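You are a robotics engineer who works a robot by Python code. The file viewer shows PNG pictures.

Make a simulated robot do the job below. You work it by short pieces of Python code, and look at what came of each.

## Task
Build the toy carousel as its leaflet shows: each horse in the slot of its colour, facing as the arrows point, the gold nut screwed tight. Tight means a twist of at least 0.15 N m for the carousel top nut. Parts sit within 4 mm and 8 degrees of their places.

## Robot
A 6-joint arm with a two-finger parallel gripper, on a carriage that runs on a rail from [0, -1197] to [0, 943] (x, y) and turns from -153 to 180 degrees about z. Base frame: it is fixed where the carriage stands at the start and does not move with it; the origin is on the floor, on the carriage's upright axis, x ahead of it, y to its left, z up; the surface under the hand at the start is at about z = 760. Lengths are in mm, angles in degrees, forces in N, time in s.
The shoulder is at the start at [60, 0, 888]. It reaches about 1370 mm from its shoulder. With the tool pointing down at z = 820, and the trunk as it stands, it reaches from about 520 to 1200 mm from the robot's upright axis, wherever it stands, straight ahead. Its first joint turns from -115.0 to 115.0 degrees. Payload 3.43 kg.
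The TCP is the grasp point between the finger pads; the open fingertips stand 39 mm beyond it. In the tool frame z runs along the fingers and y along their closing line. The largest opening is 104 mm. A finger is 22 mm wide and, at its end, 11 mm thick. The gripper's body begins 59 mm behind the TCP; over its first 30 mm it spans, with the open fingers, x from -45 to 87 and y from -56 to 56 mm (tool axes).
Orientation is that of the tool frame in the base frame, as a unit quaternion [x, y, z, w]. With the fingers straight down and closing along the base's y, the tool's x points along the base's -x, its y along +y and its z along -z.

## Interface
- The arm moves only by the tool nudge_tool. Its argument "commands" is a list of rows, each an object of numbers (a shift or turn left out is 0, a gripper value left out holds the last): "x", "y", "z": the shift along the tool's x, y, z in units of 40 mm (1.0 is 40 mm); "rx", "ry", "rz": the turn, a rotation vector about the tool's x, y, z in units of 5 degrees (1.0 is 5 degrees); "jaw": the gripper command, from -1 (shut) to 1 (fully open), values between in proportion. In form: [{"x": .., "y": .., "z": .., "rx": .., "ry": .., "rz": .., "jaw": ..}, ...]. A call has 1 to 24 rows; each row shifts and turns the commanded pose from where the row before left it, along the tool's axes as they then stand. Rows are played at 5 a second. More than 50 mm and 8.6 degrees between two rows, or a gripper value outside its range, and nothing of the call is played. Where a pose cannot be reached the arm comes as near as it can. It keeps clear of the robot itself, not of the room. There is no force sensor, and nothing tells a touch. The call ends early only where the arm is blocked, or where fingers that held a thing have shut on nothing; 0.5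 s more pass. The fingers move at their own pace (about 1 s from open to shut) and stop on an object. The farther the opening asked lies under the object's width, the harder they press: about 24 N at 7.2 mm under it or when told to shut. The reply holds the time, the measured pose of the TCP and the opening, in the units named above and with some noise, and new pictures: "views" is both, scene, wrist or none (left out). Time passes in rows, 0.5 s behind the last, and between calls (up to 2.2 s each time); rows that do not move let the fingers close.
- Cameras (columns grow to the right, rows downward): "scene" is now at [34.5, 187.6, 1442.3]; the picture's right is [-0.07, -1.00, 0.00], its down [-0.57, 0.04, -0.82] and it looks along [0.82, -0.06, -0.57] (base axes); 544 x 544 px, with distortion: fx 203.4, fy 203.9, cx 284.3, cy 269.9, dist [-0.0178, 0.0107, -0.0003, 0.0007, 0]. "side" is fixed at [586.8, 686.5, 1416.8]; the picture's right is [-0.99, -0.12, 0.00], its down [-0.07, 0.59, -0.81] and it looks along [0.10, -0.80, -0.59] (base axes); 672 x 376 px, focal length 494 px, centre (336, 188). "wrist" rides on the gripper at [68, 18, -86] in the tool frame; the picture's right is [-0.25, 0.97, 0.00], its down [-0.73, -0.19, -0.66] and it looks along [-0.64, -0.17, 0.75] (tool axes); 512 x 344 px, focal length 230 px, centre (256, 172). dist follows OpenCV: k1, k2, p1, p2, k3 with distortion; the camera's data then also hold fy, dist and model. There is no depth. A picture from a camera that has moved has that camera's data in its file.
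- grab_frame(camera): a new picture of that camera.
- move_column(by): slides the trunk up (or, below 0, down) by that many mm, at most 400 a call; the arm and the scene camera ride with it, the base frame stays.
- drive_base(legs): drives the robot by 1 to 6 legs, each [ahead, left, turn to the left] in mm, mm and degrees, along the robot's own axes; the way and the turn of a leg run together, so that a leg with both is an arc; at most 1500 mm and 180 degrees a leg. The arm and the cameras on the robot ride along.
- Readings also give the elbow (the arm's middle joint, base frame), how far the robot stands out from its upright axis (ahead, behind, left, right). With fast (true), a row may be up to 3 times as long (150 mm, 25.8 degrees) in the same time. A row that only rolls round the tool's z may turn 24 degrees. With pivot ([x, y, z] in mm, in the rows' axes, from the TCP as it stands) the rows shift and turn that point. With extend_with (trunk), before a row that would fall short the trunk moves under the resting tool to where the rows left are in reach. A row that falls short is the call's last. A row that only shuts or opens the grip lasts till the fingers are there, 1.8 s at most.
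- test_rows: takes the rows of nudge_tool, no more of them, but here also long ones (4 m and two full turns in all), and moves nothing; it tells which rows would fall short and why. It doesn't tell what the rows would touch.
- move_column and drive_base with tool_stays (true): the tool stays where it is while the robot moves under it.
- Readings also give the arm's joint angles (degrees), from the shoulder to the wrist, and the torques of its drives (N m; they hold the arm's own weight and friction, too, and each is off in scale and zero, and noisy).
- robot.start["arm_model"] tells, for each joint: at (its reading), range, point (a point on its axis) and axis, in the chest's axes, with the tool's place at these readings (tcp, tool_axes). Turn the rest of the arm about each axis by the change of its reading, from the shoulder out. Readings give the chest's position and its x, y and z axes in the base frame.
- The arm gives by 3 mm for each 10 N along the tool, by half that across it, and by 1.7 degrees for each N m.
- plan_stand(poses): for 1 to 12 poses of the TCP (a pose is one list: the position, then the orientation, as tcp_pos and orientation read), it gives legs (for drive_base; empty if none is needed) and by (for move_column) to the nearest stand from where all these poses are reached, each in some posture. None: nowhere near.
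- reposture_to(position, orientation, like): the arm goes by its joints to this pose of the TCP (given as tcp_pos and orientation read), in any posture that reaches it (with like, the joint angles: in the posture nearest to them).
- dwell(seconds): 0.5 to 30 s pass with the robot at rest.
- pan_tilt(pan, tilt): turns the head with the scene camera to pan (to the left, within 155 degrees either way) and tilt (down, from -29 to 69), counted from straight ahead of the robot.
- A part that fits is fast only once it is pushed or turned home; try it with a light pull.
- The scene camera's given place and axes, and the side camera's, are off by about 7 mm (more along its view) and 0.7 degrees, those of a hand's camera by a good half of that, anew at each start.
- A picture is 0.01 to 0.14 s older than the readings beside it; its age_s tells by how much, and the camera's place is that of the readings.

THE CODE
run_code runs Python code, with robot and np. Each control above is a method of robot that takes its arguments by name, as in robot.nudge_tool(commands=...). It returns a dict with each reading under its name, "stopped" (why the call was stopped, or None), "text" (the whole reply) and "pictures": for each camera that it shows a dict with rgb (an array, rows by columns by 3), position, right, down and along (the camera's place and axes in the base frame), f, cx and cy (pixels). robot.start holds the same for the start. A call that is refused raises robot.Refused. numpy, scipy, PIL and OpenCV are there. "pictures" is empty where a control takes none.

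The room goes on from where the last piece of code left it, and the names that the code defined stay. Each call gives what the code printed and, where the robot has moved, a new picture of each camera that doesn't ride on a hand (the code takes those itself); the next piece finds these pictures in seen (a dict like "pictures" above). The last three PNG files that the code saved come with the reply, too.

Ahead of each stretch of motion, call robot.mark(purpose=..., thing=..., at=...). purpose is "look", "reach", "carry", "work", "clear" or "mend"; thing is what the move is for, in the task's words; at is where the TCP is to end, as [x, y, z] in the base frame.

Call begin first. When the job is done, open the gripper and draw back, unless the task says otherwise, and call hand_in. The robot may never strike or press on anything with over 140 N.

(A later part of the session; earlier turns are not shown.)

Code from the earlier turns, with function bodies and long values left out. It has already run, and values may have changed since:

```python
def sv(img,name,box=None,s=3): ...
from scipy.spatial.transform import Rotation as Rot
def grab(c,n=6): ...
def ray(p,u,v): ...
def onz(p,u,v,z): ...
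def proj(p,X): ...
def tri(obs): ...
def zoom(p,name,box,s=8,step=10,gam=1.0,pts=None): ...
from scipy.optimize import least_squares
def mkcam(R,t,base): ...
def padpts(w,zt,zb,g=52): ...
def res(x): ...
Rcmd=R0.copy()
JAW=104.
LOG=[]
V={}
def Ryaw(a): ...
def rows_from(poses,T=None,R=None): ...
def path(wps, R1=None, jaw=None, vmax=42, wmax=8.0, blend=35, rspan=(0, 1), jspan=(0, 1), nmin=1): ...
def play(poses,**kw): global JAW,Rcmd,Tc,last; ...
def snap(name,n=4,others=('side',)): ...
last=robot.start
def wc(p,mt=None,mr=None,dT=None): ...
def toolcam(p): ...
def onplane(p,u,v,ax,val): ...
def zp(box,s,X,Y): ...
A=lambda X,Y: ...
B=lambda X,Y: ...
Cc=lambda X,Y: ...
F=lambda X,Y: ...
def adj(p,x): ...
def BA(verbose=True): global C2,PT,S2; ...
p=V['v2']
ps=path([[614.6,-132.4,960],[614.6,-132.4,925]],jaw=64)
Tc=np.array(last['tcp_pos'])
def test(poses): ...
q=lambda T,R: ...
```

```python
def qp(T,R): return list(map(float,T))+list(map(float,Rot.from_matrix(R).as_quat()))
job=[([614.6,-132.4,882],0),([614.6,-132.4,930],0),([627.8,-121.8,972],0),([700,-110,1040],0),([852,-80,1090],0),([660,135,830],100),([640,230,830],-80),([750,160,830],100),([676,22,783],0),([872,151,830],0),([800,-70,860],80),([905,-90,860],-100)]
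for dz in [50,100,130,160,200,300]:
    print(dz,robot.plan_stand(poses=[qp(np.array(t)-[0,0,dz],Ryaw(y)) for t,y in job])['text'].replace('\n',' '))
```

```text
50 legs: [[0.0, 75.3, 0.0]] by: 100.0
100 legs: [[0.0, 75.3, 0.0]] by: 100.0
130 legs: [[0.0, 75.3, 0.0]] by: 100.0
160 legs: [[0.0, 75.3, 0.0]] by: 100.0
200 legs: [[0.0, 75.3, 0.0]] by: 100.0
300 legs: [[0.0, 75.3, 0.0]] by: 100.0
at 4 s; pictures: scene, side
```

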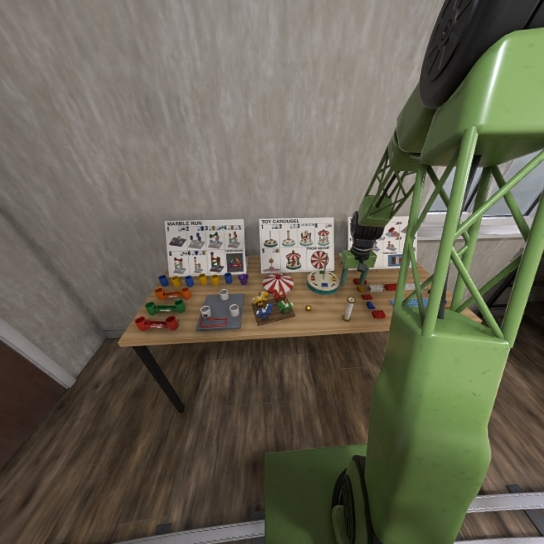

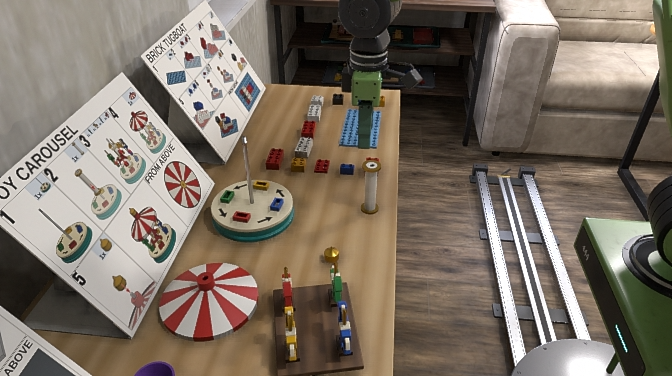

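```python
for t,y in job:
    print(t,y,[robot.plan_stand(poses=[qp(np.array(t)-[0,0,dz],Ryaw(y))])['text'].replace('\n',' ') for dz in (0,100,200)])
print(robot.plan_stand(poses=[qp(np.array(t),Ryaw(y)) for t,y in job])['text'])
```

```text
[614.6, -132.4, 882] 0 ['legs: [] by: 100.0', 'legs: [] by: 100.0', 'legs: [] by: 100.0']
[614.6, -132.4, 930] 0 ['legs: [] by: 100.0', 'legs: [] by: 100.0', 'legs: [] by: 100.0']
[627.8, -121.8, 972] 0 ['legs: [] by: 0.0', 'legs: [] by: 0.0', 'legs: [] by: 0.0']
[700, -110, 1040] 0 ['legs: [] by: 0.0', 'legs: [] by: 0.0', 'legs: [] by: 0.0']
[852, -80, 1090] 0 ['legs: [] by: 0.0', 'legs: [] by: 0.0', 'legs: [] by: 0.0']
[660, 135, 830] 100 ['legs: [] by: 100.0', 'legs: [] by: 100.0', 'legs: [] by: 100.0']
[640, 230, 830] -80 ['legs: [[0.0, 0.0, 15.0]] by: 0.0', 'legs: [[0.0, 0.0, 15.0]] by: 0.0', 'legs: [[0.0, 0.0, 15.0]] by: 0.0']
[750, 160, 830] 100 ['legs: [] by: 100.0', 'legs: [] by: 100.0', 'legs: [] by: 100.0']
[676, 22, 783] 0 ['legs: [] by: 0.0', 'legs: [] by: 0.0', 'legs: [] by: 0.0']
[872, 151, 830] 0 ['legs: [] by: 0.0', 'legs: [] by: 0.0', 'legs: [] by: 0.0']
[800, -70, 860] 80 ['legs: [] by: 0.0', 'legs: [] by: 0.0', 'legs: [] by: 0.0']
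[905, -90, 860] -100 ['legs: [] by: 0.0', 'legs: [] by: 0.0', 'legs: [] by: 0.0']
legs: [[0.0, 75.3, 0.0]]
by: 100.0
at 4 s; pictures: scene, side
```

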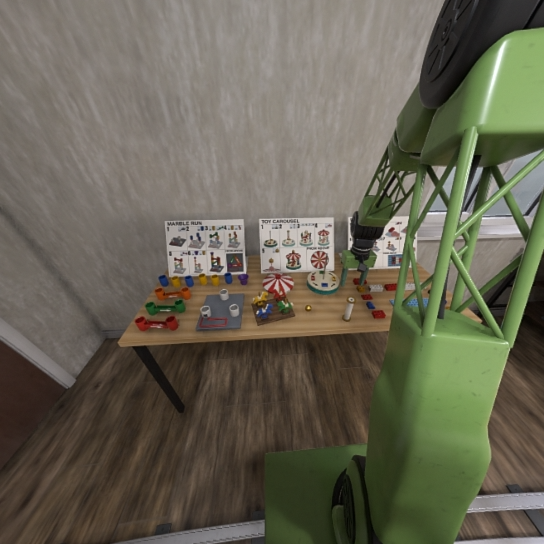

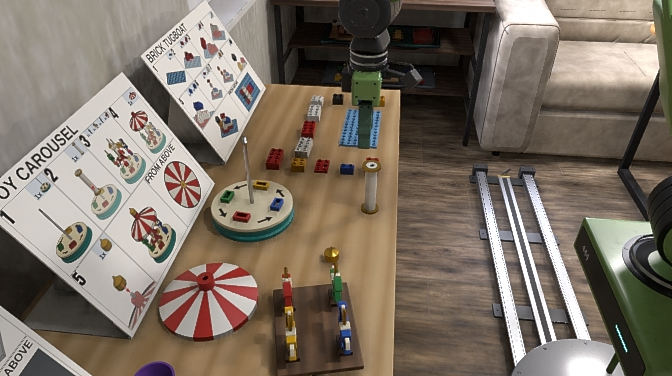

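```python
for az in [-40,-30,-25,-20,-16,-14,-12,-10,8,10,11,12,14,16,18,20,25,30,40]:
    t=[680*np.cos(np.radians(az)),680*np.sin(np.radians(az)),900]
    print(az,test([([680,-60,972],Ryaw(0)),(t,Ryaw(0))])[:260],'|',robot.plan_stand(poses=[qp(t,Ryaw(0))])['text'].replace('\n',' '))
```

```text
-40 would fall short: row 2 (row 2: the arm would meet the robot's body; short by 344.0 mm and 0.0 degrees; no clear posture reaches the last pose from here; with extend_with the robot looks for a place from which the rows are in reach) | legs: [[0.0, 0.0, -30.0]] by: 0.0
-30 would fall short: row 2 (row 2: the arm would meet the robot's body; short by 230.0 mm and 0.0 degrees; no clear posture reaches the last pose from here; with extend_with the robot looks for a place from which the rows are in reach) | legs: [[0.0, 0.0, -15.0]] by: 100.0
-25 would fall short: row 2 (row 2: the arm would meet the robot's body; short by 174.0 mm and 0.0 degrees; no clear posture reaches the last pose from here; with extend_with the robot looks for a place from which the rows are in reach) | legs: [[0.0, 0.0, -15.0]] by: 0.0
-20 would fall short: row 2 (row 2: the arm would meet the robot's body; short by 116.0 mm and 0.0 degrees; no clear posture reaches the last pose from here; with extend_with the robot looks for a place from which the rows are in reach) | legs: [[0.0, 0.0, -15.0]] by: 0.0
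-16 would fall short: row 2 (row 2: the arm would meet the robot's body; short by 69.0 mm and 0.0 degrees; the last pose is in reach with the trunk moved by 50.0 mm; with extend_with the robot looks for a place from which the rows are in reach) | legs: [] by: 100.0
-14 would fall short: row 2 (row 2: the arm would meet the robot's body; short by 46.0 mm and 0.0 degrees; the last pose is in reach with the trunk moved by 50.0 mm; with extend_with the robot looks for a place from which the rows are in reach) | legs: [] by: 100.0
-12 would fall short: row 2 (row 2: the arm would meet the robot's body; short by 19.0 mm and 0.0 degrees; the last pose is in reach with the trunk moved by 50.0 mm; with extend_with the robot looks for a place from which the rows are in reach) | legs: [] by: 100.0
-10 every row is in reach | legs: [] by: 0.0
8 every row is in reach | legs: [] by: 0.0
10 every row is in reach | legs: [] by: 0.0
11 every row is in reach | legs: [] by: 0.0
12 would fall short: row 2 (row 2: the arm would meet the robot's body; short by 8.0 mm and 0.0 degrees; the last pose is in reach with the trunk moved by 50.0 mm; with extend_with the robot looks for a place from which the rows are in reach) | legs: [] by: 100.0
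14 would fall short: row 2 (row 2: the arm would meet the robot's body; short by 33.0 mm and 0.0 degrees; the last pose is in reach with the trunk moved by 50.0 mm; with extend_with the robot looks for a place from which the rows are in reach) | legs: [] by: 100.0
16 would fall short: row 2 (row 2: the arm would meet the robot's body; short by 57.0 mm and 0.0 degrees; the last pose is in reach with the trunk moved by 50.0 mm; with extend_with the robot looks for a place from which the rows are in reach) | legs: [] by: 100.0
18 would fall short: row 2 (row 2: the arm would meet the robot's body; short by 81.0 mm and 0.0 degrees; the last pose is in reach with the trunk moved by 50.0 mm; with extend_with the robot looks for a place from which the rows are in reach) | legs: [] by: 100.0
20 would fall short: row 2 (row 2: the arm would meet the robot's body; short by 105.0 mm and 0.0 degrees; no clear posture reaches the last pose from here; it does with the tool turned by [30.0, 0.0, 0.0] degrees about the base axes; with extend_with the robot l | legs: [[0.0, 0.0, 15.0]] by: 0.0
25 would fall short: row 2 (row 2: the arm would meet the robot's body; short by 164.0 mm and 0.0 degrees; no clear posture reaches the last pose from here; with extend_with the robot looks for a place from which the rows are in reach) | legs: [[0.0, 0.0, 15.0]] by: 0.0
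30 would fall short: row 2 (row 2: the arm would meet the robot's body; short by 221.0 mm and 0.0 degrees; no clear posture reaches the last pose from here; with extend_with the robot looks for a place from which the rows are in reach) | legs: [[0.0, 0.0, 15.0]] by: 100.0
40 would fall short: row 2 (row 2: the arm would meet the robot's body; short by 332.0 mm and 0.0 degrees; no clear posture reaches the last pose from here; with extend_with the robot looks for a place from which the rows are in reach) | legs: [[0.0, 0.0, 30.0]] by: 0.0
at 4 s; pictures: scene, side
```

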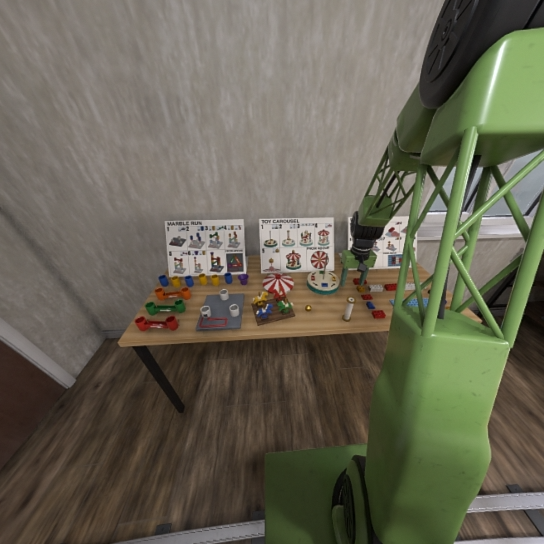

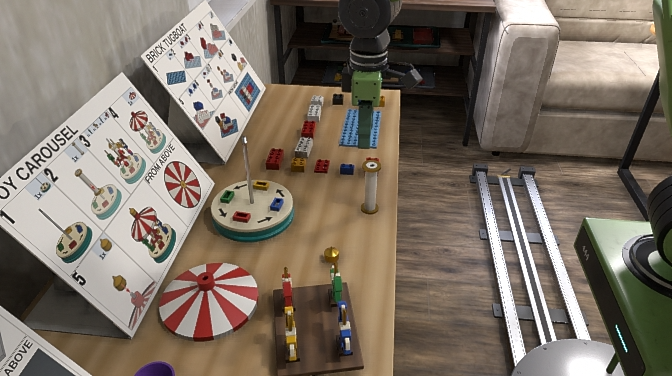

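```python
Z=lambda X,Y: zp((240,210),9,X,Y); H=lambda X,Y: zp((265,240),9,X,Y)
for n,a,b in [('red pole',H(186,250),Z(357,695)),('green pole',H(637,205),Z(413,795)),('yel pole',H(222,682),Z(175,738)),('blue pole',H(715,628),Z(210,845)),
  ('yel saddle',H(228,812),Z(178,783)),('blue saddle',H(715,757),Z(217,897)),('yel tail',H(243,940),Z(128,793)),('blue tail',H(738,883),Z(160,912)),('blue mane',H(703,588),Z(247,850)),('yel mane',H(218,640),Z(207,738)),('green tail',H(612,228),Z(470,845))]:
    X,e=tri([(S2,*a),(C2,*b)]); print(n,X.round(1),e)
zoom(V['v2']['scene'],'a.png',(245,280,320,330),s=16,step=5,gam=.8)
w=np.rot90(V['v0']['rgb'],2); sv(w,'b.png',(270,150,345,240),s=12)
zoom(V['v1'],'c.png',(392,0,512,50),s=10,gam=.8)
```

```text
red pole [734.7 151.2 853.1] [array([0.3, 0.7]), array([ 0.1, -0.2])]
green pole [657.9 130.6 854.3] [array([-0.1, -0.2]), array([-0. ,  0.1])]
yel pole [711.7 241.1 850. ] [array([0.3, 0.6]), array([ 0.1, -0.2])]
blue pole [634.5 223.8 852.9] [array([0.3, 0.6]), array([ 0.1, -0.2])]
yel saddle [712.4 241.9 819.2] [array([0.1, 0.2]), array([ 0., -0.])]
blue saddle [634.3 222.4 819.4] [array([0.2, 0.3]), array([ 0.1, -0.1])]
yel tail [705.6 266.3 820.1] [array([-0., -0.]), array([-0.,  0.])]
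blue tail [627.6 247.8 819.5] [array([0.5, 0.9]), array([ 0.2, -0.3])]
blue mane [638.2 207.8 844.3] [array([0.1, 0.1]), array([ 0., -0.])]
yel mane [715.9 226.7 844. ] [array([-0.1, -0.2]), array([-0. ,  0.1])]
green tail [664.9 100.9 815.7] [array([0.5, 0.9]), array([ 0.2, -0.3])]
at 4 s; pictures: a.png, b.png, c.png
```

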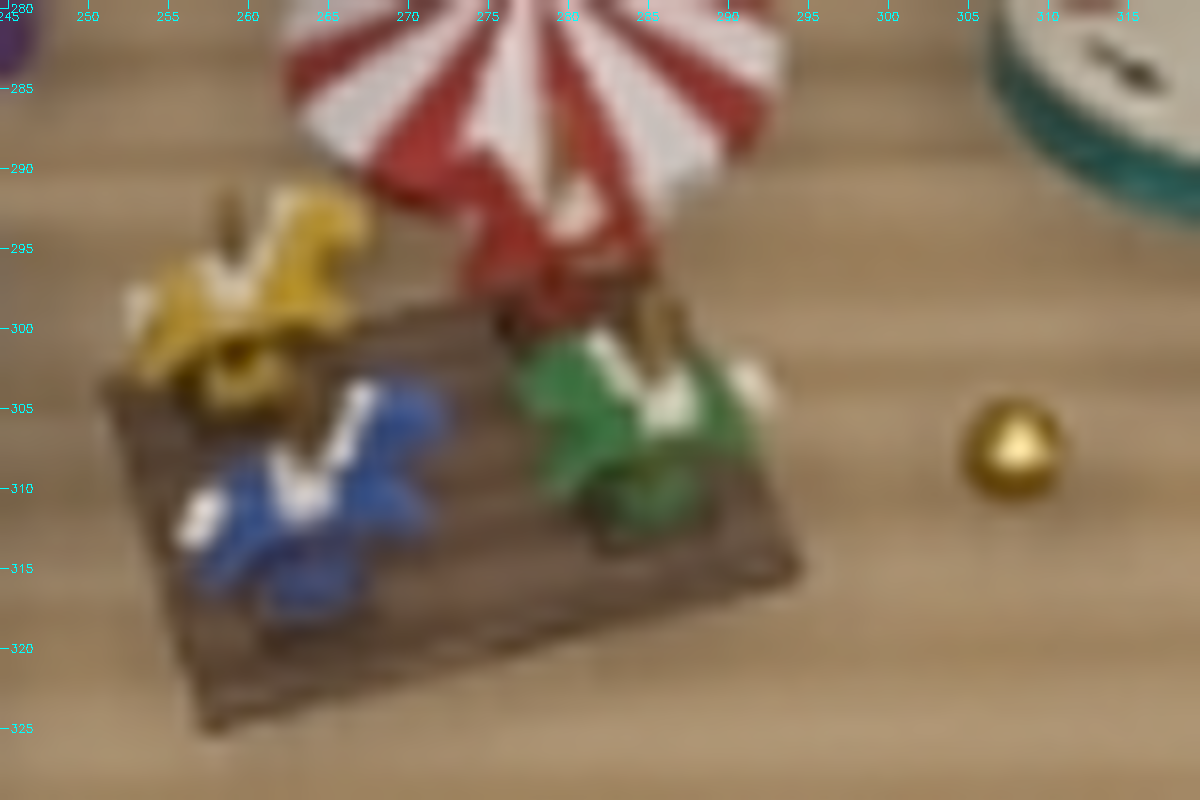

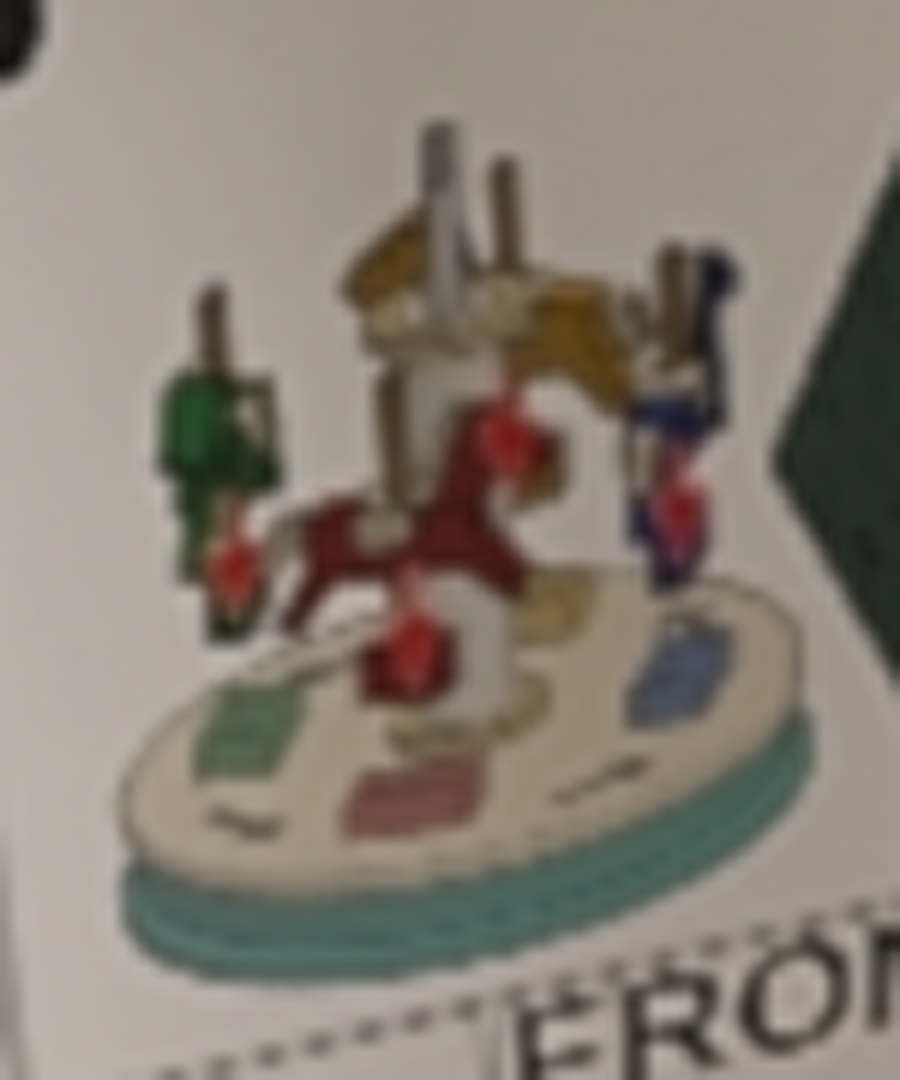

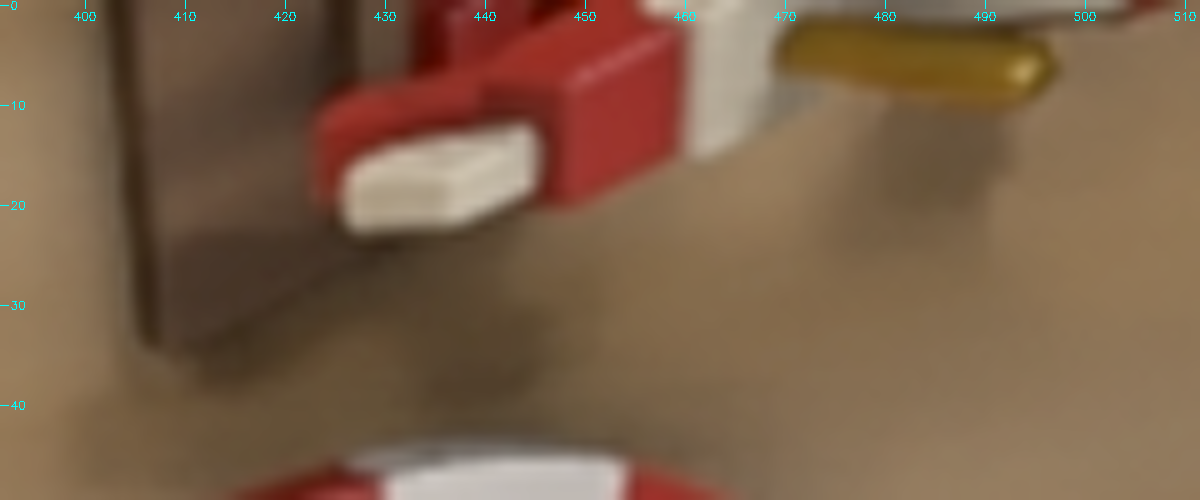

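```python
robot.mark(purpose='reach',thing='carousel column',at=[614.6,-132.4,882])
last=robot.move_column(by=100,tool_stays=True); print(last['text'])
Tc=np.array(last['tcp_pos'])
p=snap('v3',others=('side','scene'))
from scipy.ndimage import map_coordinates, gaussian_filter
def samp(img,uv): return np.stack([map_coordinates(img[...,c],[uv[...,1],uv[...,0]],order=3,mode='nearest') for c in range(3)],-1)
def find_edges(p,uv,nrm,rng=2.5,thr=4,chan=None):
    img=p['rgb'].astype(float); ts=np.arange(-rng-1.2,rng+1.21,.1)
    pr=samp(img,uv[:,None,:]+ts[None,:,None]*nrm[:,None,:])
    d=(pr[:,10:]-pr[:,:-10]); tt=ts[5:-5]
    g=np.linalg.norm(d,axis=2) if chan is None else d@np.array(chan,float)
    g2=np.where(np.abs(tt)[None]<=rng,g,-1); i=g2.argmax(1); out=[];ok=[]
    for k in range(len(uv)):
        a=i[k]; lo=max(a-7,0); hi=min(a+8,len(tt)); w=np.clip(g[k,lo:hi]-.6*g[k,a],0,None)
        t=(w*tt[lo:hi]).sum()/max(w.sum(),1e-9); out.append(uv[k]+t*nrm[k])
        ok.append(g[k,a]>thr and abs(tt[a])<rng-.05 and 1<out[-1][0]<img.shape[1]-2 and 1<out[-1][1]<img.shape[0]-2)
    return np.array(out),np.array(ok)
def circ(c,r,ang): 
    a=np.radians(ang); return np.array(c)+r*np.stack([np.cos(a),np.sin(a),0*a],1)
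def circle_edges(cam,c,r,ang,**kw):
    ang=np.array(ang,float); uv=proj(cam,circ(c,r,ang)); t=proj(cam,circ(c,r,ang+.5))-uv; n=np.stack([t[:,1],-t[:,0]],1); n/=np.linalg.norm(n,axis=1)[:,None]
    n*=np.sign(((uv-proj(cam,c))*n).sum(1))[:,None]
    e,ok=find_edges(cam,uv,n,**kw); return e[ok]
def backz(cam,uv,z): return np.array([onz(cam,u,v,z) for u,v in uv])
def fit_circle(cam,c,r,ang=np.arange(0,360,5),fixr=False,it=(3,1.5),**kw):
    c=np.array(c,float)
    for rng in it:
        e=circle_edges(cam,c,r,ang,rng=rng,**kw); X=backz(cam,e,c[2])[:,:2]
        s=least_squares(lambda x: np.linalg.norm(X-x[:2],axis=1)-(r if fixr else x[2]),[c[0],c[1],r],loss='cauchy',f_scale=.3)
        c[:2]=s.x[:2]; r=r if fixr else s.x[2]
    return c,r,e,np.median(np.abs(s.fun))
for k in ['v2','v3']:
    cam=wc(V[k]); c0=onz(wc(V['v2']),239.2,62.3,870.5)
    o=[fit_circle(cam,c0,rr) for rr in (4.8,12,19.5)]
    for c,r_,e,m in o: print(k,c.round(2),round(r_,2),len(e),round(m,2))
    ob=fit_circle(cam,[c0[0],c0[1],764],12,ang=np.arange(110,250,5),fixr=True); print(ob[0],ob[3])
zoom(p,'a.png',(190,0,300,100),s=10,pts=np.vstack([x[2] for x in o]+[ob[2]]))
zoom(p,'b.png',(0,0,512,344),s=2.5,step=20,pts=proj(wc(p),np.array([PT[k] for k in ['canopy','coltop','leafR','leafL','tugL','tray3','plate']])))
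```

```text
time_s: 5.9
tcp_pos: [629.8, -122.5, 971.1]
orientation: [0.0, 1.0, 0.0, 0.001]
finger_gap: 64.1
joint angles: [12.2, 26.3, 0.0, 129.0, 0.1, 24.6, -12.3]
joint torques: [-1.72, -44.58, 1.46, -9.07, 0.01, 0.3, -0.43]
elbow: [401.3, -73.5, 1584.0]
trunk travel left (down, up): [-603.0, 387.0]
robot x, y, heading: [1.9, -2.7, -0.1]
stands out: [695.0, 288.0, 1173.0, 1427.0]
chest position: [0.5, 0.1, 986.6]
chest axes: [[1.0, 0.0, -0.0001], [0.0, 1.0, 0.0], [0.0001, 0.0, 1.0]]
head pan, tilt: [-4.3, 35.0]
v2 [ 612.96 -130.95  870.5 ] 4.37 72 0.08
v2 [ 613.35 -131.1   870.5 ] 11.11 72 0.04
v2 [ 613.26 -131.06  870.5 ] 18.84 72 0.07
[ 612.6801528  -131.65299087  764.        ] 0.08529396825051361
v3 [ 614.5  -131.61  870.5 ] 4.4 72 0.1
v3 [ 614.91 -131.66  870.5 ] 11.08 72 0.04
v3 [ 614.79 -131.6   870.5 ] 18.82 72 0.09
[ 614.40531144 -132.22338837  764.        ] 0.05520078428662689
at 6 s; pictures: scene, side, a.png, b.png
```

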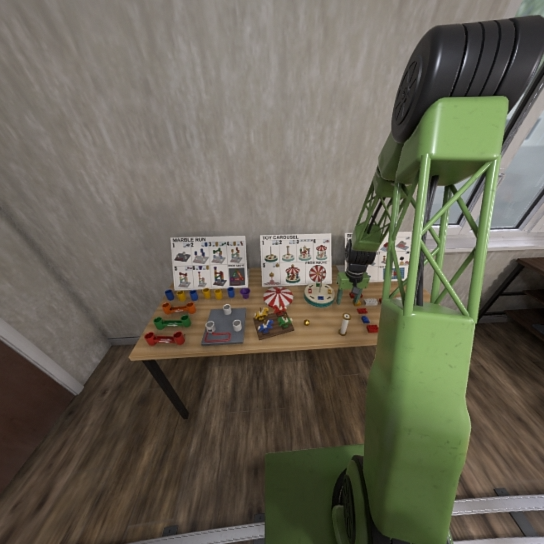

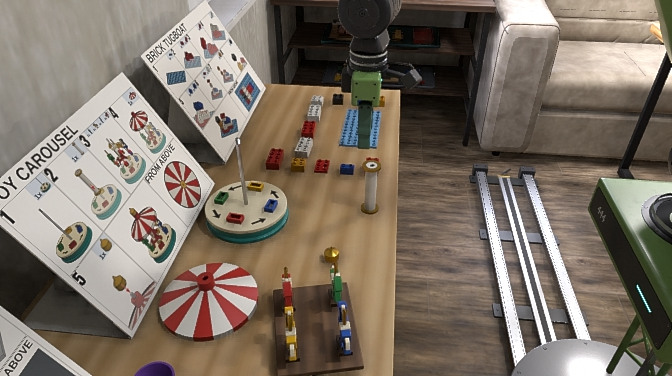

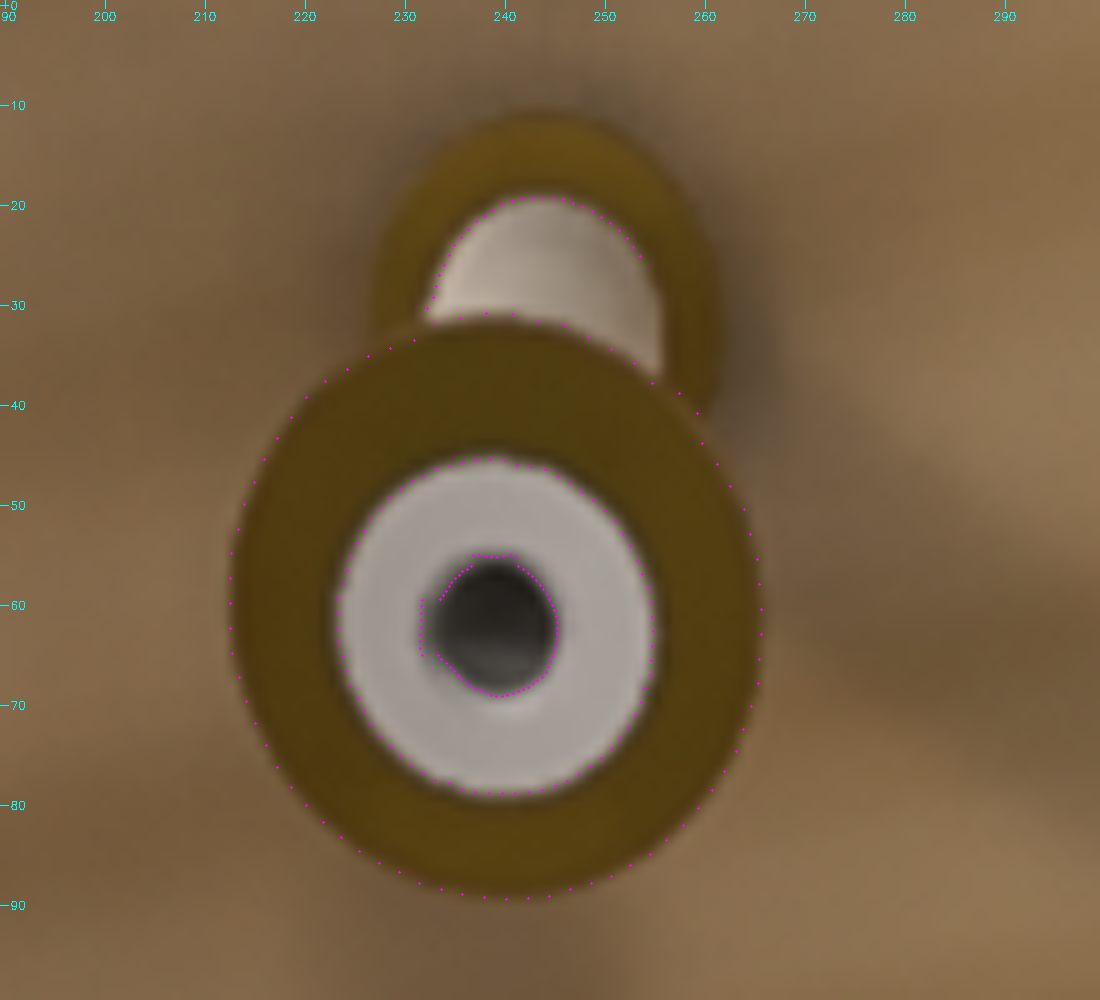

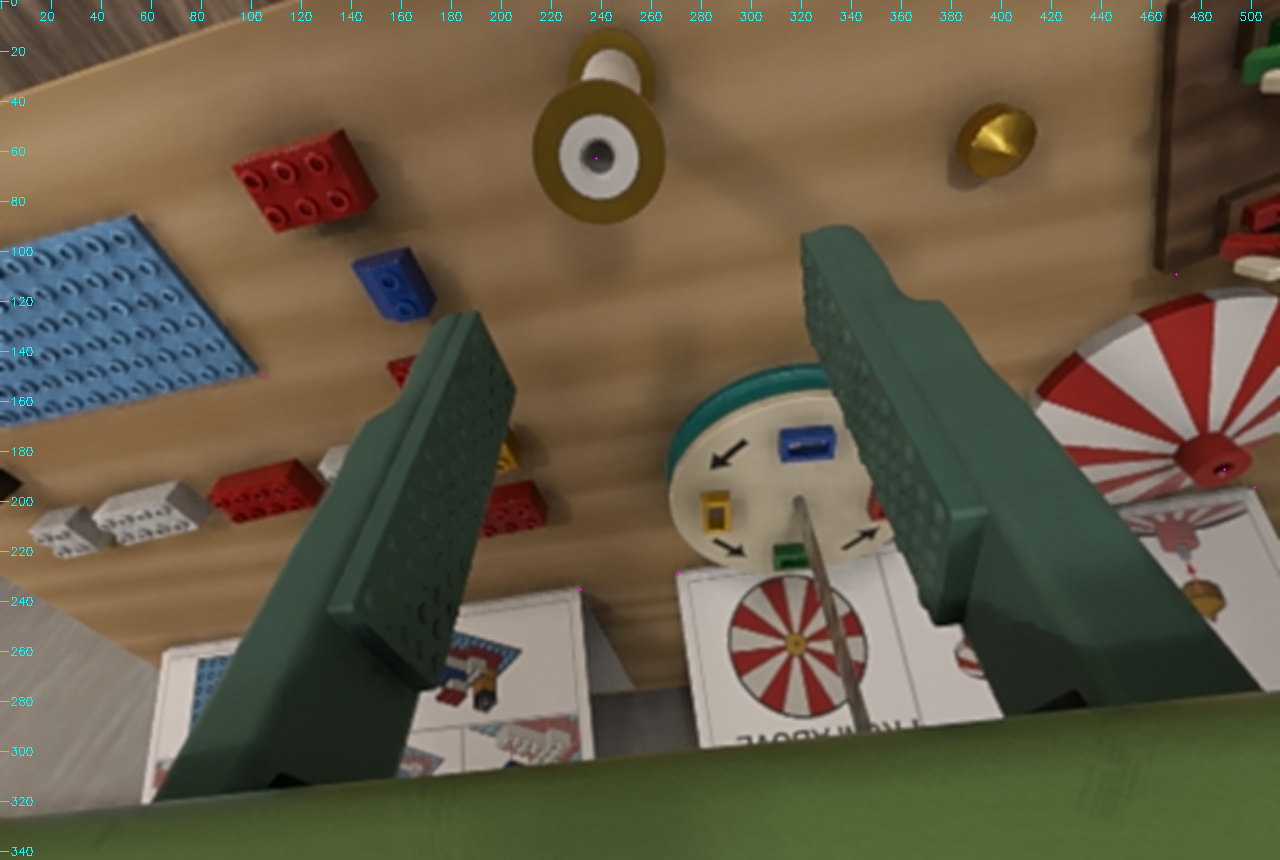

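```python
Tc=np.array([629,-122.2,971.6]); V['v3']['T']=Tc.copy(); V['v2']['T']=Tc+[-.3,0,0]
def play(poses,check=True,**kw):
    global Tc,Rcmd,JAW,last
    if check:
        sub=poses if len(poses)<=24 else [poses[i] for i in np.linspace(0,len(poses)-1,24).round().astype(int)]
        t=test(sub)
        if 'every row is in reach' not in t: raise RuntimeError(t)
    for i in range(0,len(poses),24):
        ch=poses[i:i+24]
        r=robot.nudge_tool(commands=rows_from(ch),**kw); last=r
        Tc,Rcmd=ch[-1][0].copy(),ch[-1][1].copy()
        for _,_,j in ch:
            if j is not None: JAW=j
        Rm=Rot.from_quat(r['orientation']).as_matrix()
        e=np.array(r['tcp_pos'])-Tc; er=np.degrees(Rot.from_matrix(Rm@Rcmd.T).as_rotvec())
        LOG.append(dict(T=Tc.copy(),R=Rcmd.copy(),e=e,er=er,r={k:v for k,v in r.items() if k!='pictures'}))
        print('t',r['time_s'],'cmd',Tc.round(1),'err',e.round(1),er.round(2),'gap',r['finger_gap'],'stop',r['stopped'],'\n  q',r['joint angles'],'tq',r['joint torques'])
        extra=[k for k in r if k not in robot.start and not k.startswith('joints allow')]
        if extra: print({k:r[k] for k in extra})
        if r['stopped'] or any('reach' in k for k in extra): raise RuntimeError(r['text'])
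    return r
robot.mark(purpose='reach',thing='carousel column',at=[614,-131.4,872])
r=play(path([[614,-131.4,925],[614,-131.4,872]],vmax=30,jaw=56))
p=snap('v4')
cam=wc(p)
o=[fit_circle(cam,[614,-131.4,871],rr,it=(5,2)) for rr in (11.1,18.8)]
for c,r_,e,m in o: print(c.round(2),round(r_,2),len(e),round(m,2))
zoom(p,'b.png',(0,0,512,344),s=2.5,step=20,pts=np.vstack([x[2] for x in o]))
```

```text
t 7.4 cmd [ 614.  -131.4  872. ] err [-1.  -3.3 -0.1] [0. 0. 0.] gap 56.0 stop None 
  q [13.6, 34.6, 0.0, 133.7, 0.2, 11.6, -13.8] tq [-0.31, -49.2, 3.24, -6.62, 0.02, -0.13, 0.25]
[ 614.45 -129.64  871.  ] 10.85 72 0.02
[ 614.31 -129.69  871.  ] 18.59 68 0.05
at 7 s; pictures: scene, side, b.png
```

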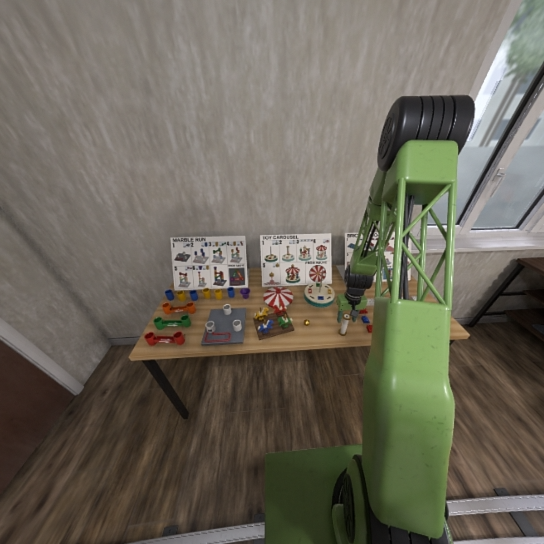

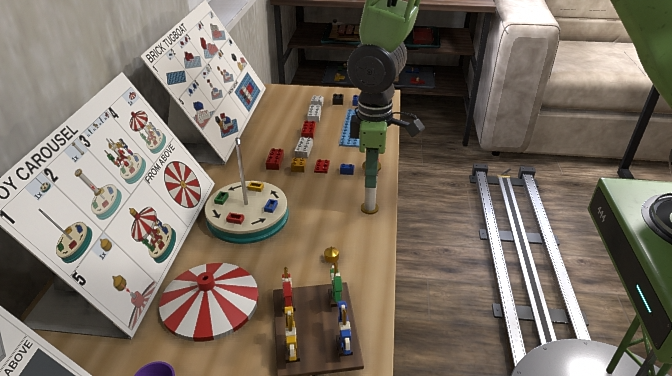

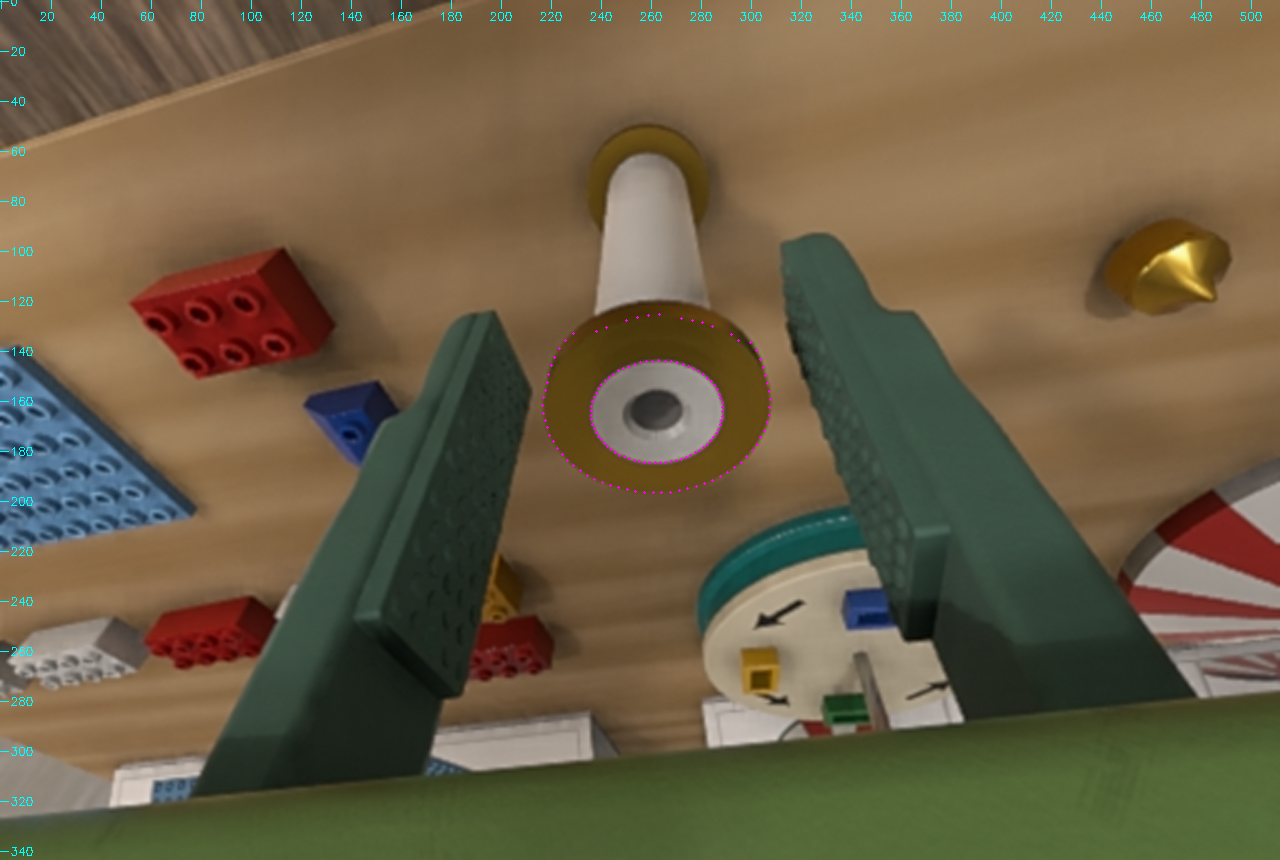

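```python
def fit_circle3(cam,c,r,ang=np.arange(0,360,5),it=(3,1.5),**kw):
    c=np.array(c,float); c1,r1,e,m=fit_circle(cam,c,r,ang,it=it,**kw)
    o=cam['position']; return o+(c1-o)*r/r1,e,m
for k in ['v3','v4']:
    cam=wc(V[k])
    c,e,m=fit_circle3(cam,[615,-130.5,869.5],19,ang=np.arange(-100,100,4),it=(4,2)); print(k,'top',c.round(2),m)
    c,e1,m=fit_circle3(cam,[615,-130.5,869.5],11.1,it=(4,2)); print(k,'top white',c.round(2),m)
    ob=fit_circle(cam,[615,-131,764],12,ang=np.arange(100,250,5),fixr=True); print('tube foot',ob[0].round(2),ob[3])
    ob2=fit_circle(cam,[615,-131,760.5],19,ang=np.arange(90,260,5),fixr=False); print('flange foot',ob2[0].round(2),ob2[1],ob2[3])
zoom(V['v4'],'a.png',(200,40,330,205),s=7,pts=np.vstack([e,e1,ob[2],ob2[2]]))
```

```text
v3 top [ 614.62 -131.66  868.85] 0.05265583517574157
v3 top white [ 614.18 -131.4   870.74] 0.041702531492460615
tube foot [ 613.66 -131.96  764.  ] 0.060207401291271445
flange foot [ 613.49 -131.74  760.5 ] 18.854994005014046 0.12811267886528377
v4 top [ 615.54 -129.97  869.43] 0.04803548758108356
v4 top white [ 615.83 -129.93  869.28] 0.02416636621128987
tube foot [ 614.73 -130.28  764.  ] 0.04017353898031217
flange foot [ 614.3  -130.15  760.5 ] 18.73536637786552 0.07948656143944532
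at 7 s; pictures: a.png
```

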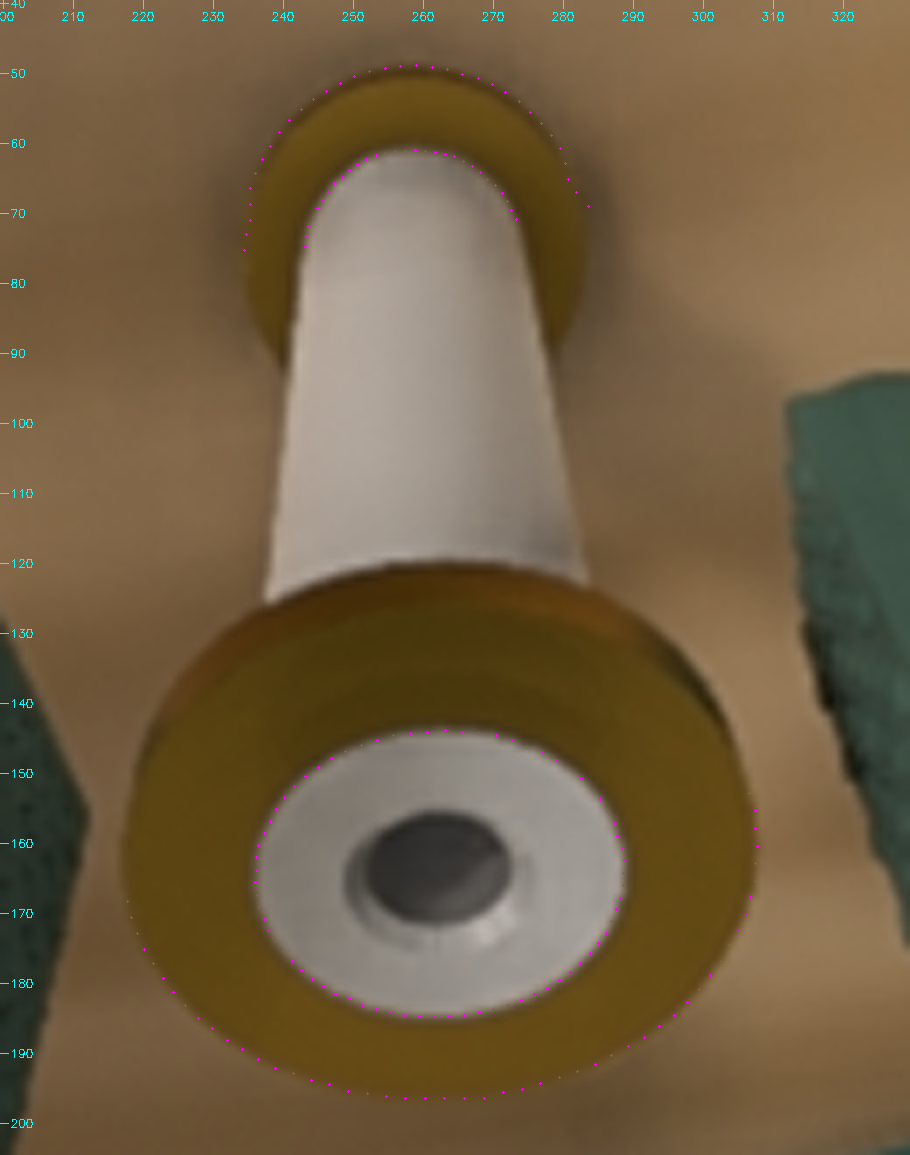

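```python
def hold(n=1,jaw=None): return [(Tc.copy(),Rcmd.copy(),jaw)]*n
T1=Tc+[1.3,1.3,0]
r=play([(T1,Rcmd,48),(T1,Rcmd,0)]+[(T1,Rcmd,0)])
p=snap('v5'); cam=wc(p)
c,e1,m=fit_circle3(cam,[615.5,-130,869.5],11.1,it=(4,2)); print('top white',c.round(2),m)
ob=fit_circle(cam,[615,-131,764],12,ang=np.arange(100,250,5),fixr=True); print('tube foot',ob[0].round(2),ob[3])
zoom(p,'b.png',(0,0,512,344),s=2.5,step=20)
zoom(p['side'],'a.png',(190,110,400,260),s=6)
```

```text
t 8.2 cmd [ 615.3 -130.1  872. ] err [-1.2 -1.3  0.2] [0.11 0.   0.  ] gap 37.4 stop None 
  q [13.4, 34.7, 0.0, 133.5, 0.3, 11.8, -13.7] tq [-4.19, -49.68, 1.02, -8.71, -0.03, 0.19, -0.24]
top white [ 615.86 -130.29  869.43] 0.032668719085322095
tube foot [ 614.83 -130.75  764.  ] 0.03847266695648166
at 8 s; pictures: scene, side, b.png, a.png
```

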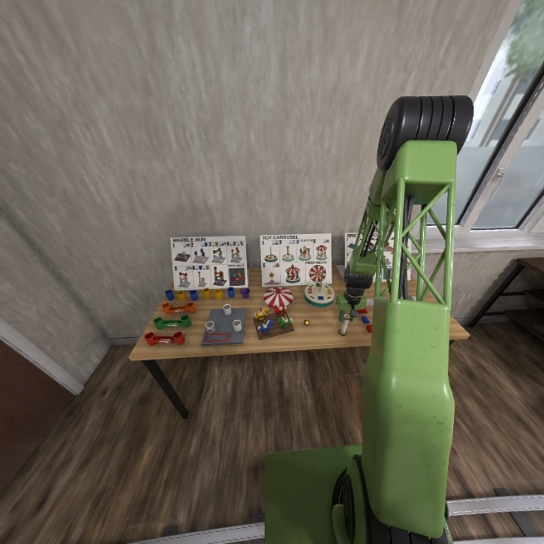

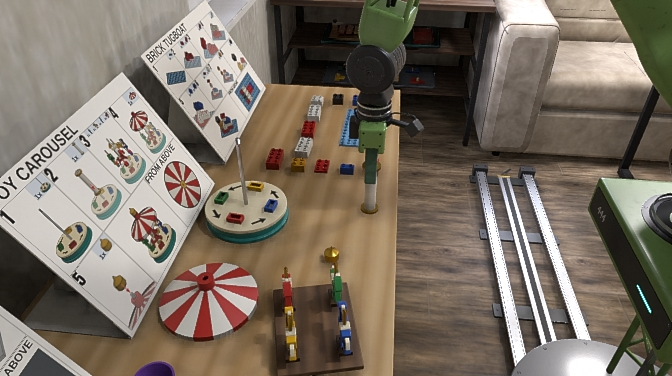

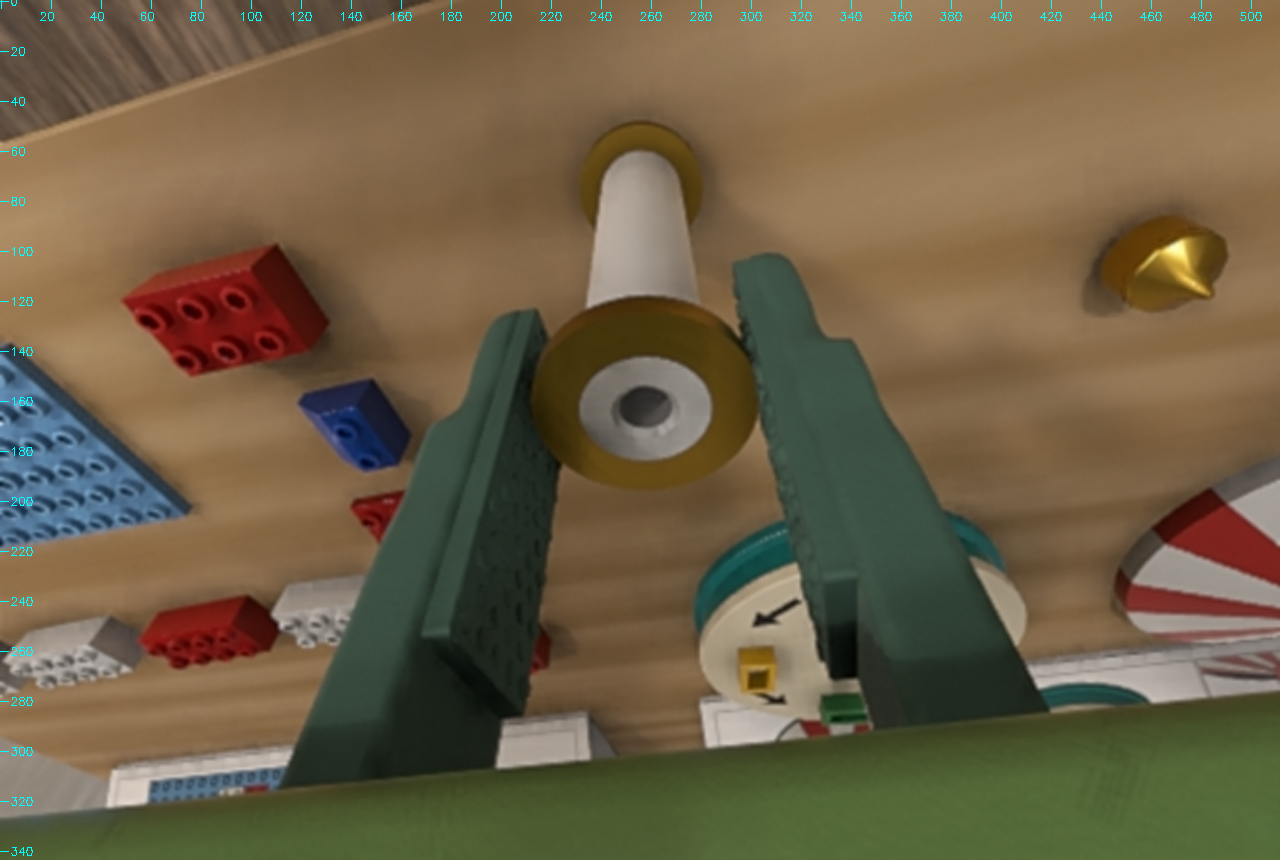

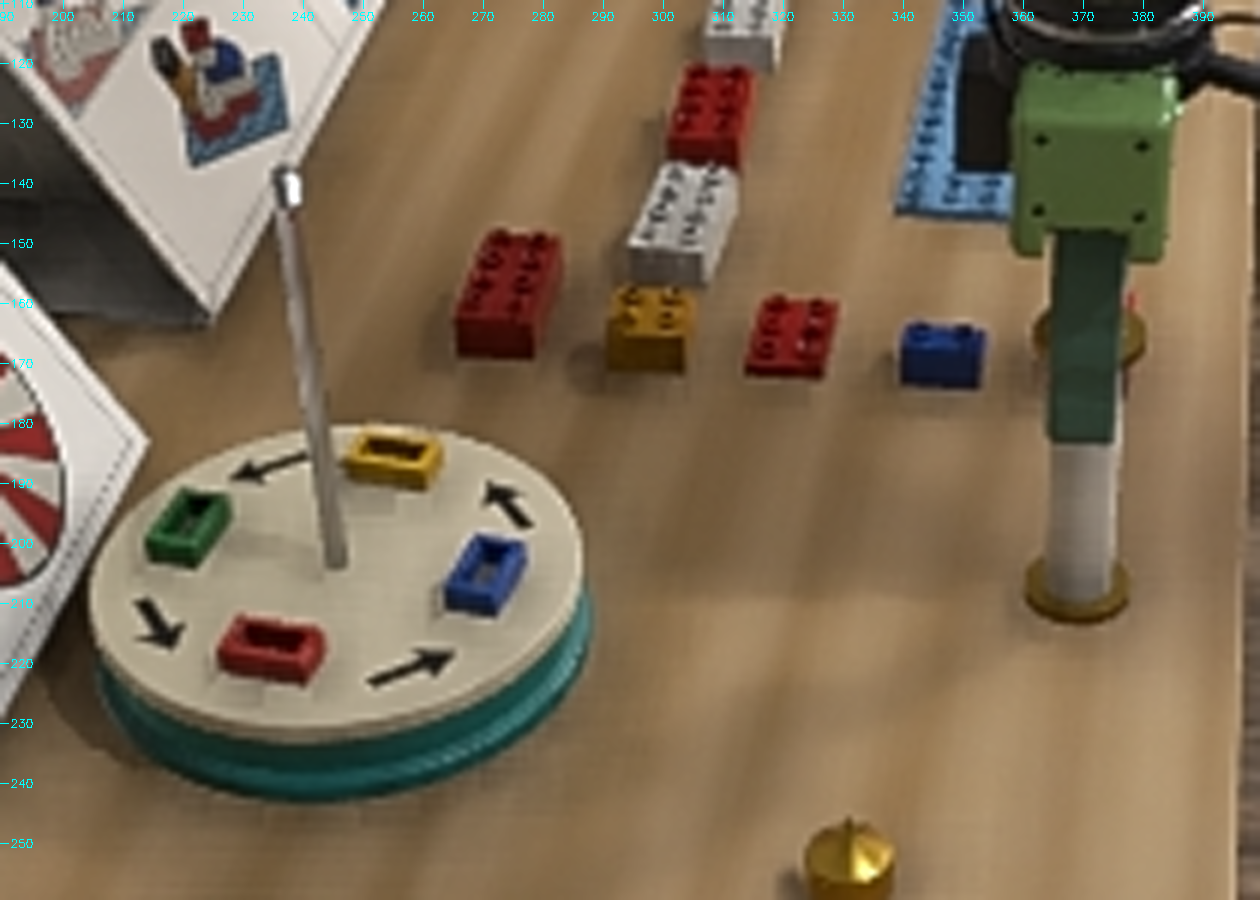

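```python
off=np.array([-1,-1.5,0]); Tc=Tc+off
for k in('v4','v5'): V[k]['T']=V[k]['T']+off
rod=onz(S2,237.4,138.2,948.4); print(rod, onz(S2,245.6,203.5,794))
robot.mark(purpose='carry',thing='carousel column',at=[float(rod[0]),float(rod[1]),906])
r=play(path([Tc+[0,0,60],[760,-118,1060],[rod[0]-12,rod[1]-34,1074]],blend=70))
p=snap('v6',others=('side','scene')); cam=wc(p)
zoom(p,'b.png',(0,0,512,344),s=2.5,step=20,pts=proj(cam,[rod,[rod[0],rod[1],794]]))
zoom(p,'a.png',(215,0,345,130),s=8,pts=proj(cam,[rod,[rod[0],rod[1],794]]))
zoom(p['side'],'c.png',(200,50,300,170),s=8)
```

```text
[863.48692402 -74.74297278 948.4       ] [864.30448196 -75.38495716 794.        ]
t 10.7 cmd [ 851.5 -108.7 1074. ] err [ 2.4  0.6 -1. ] [0. 0. 0.] gap 37.4 stop None 
  q [7.8, 32.9, 0.0, 95.9, 0.0, 51.2, -7.8] tq [-2.36, -55.0, 0.98, -17.01, 0.15, 0.36, 0.11]
at 11 s; pictures: scene, side, b.png, a.png, c.png
```

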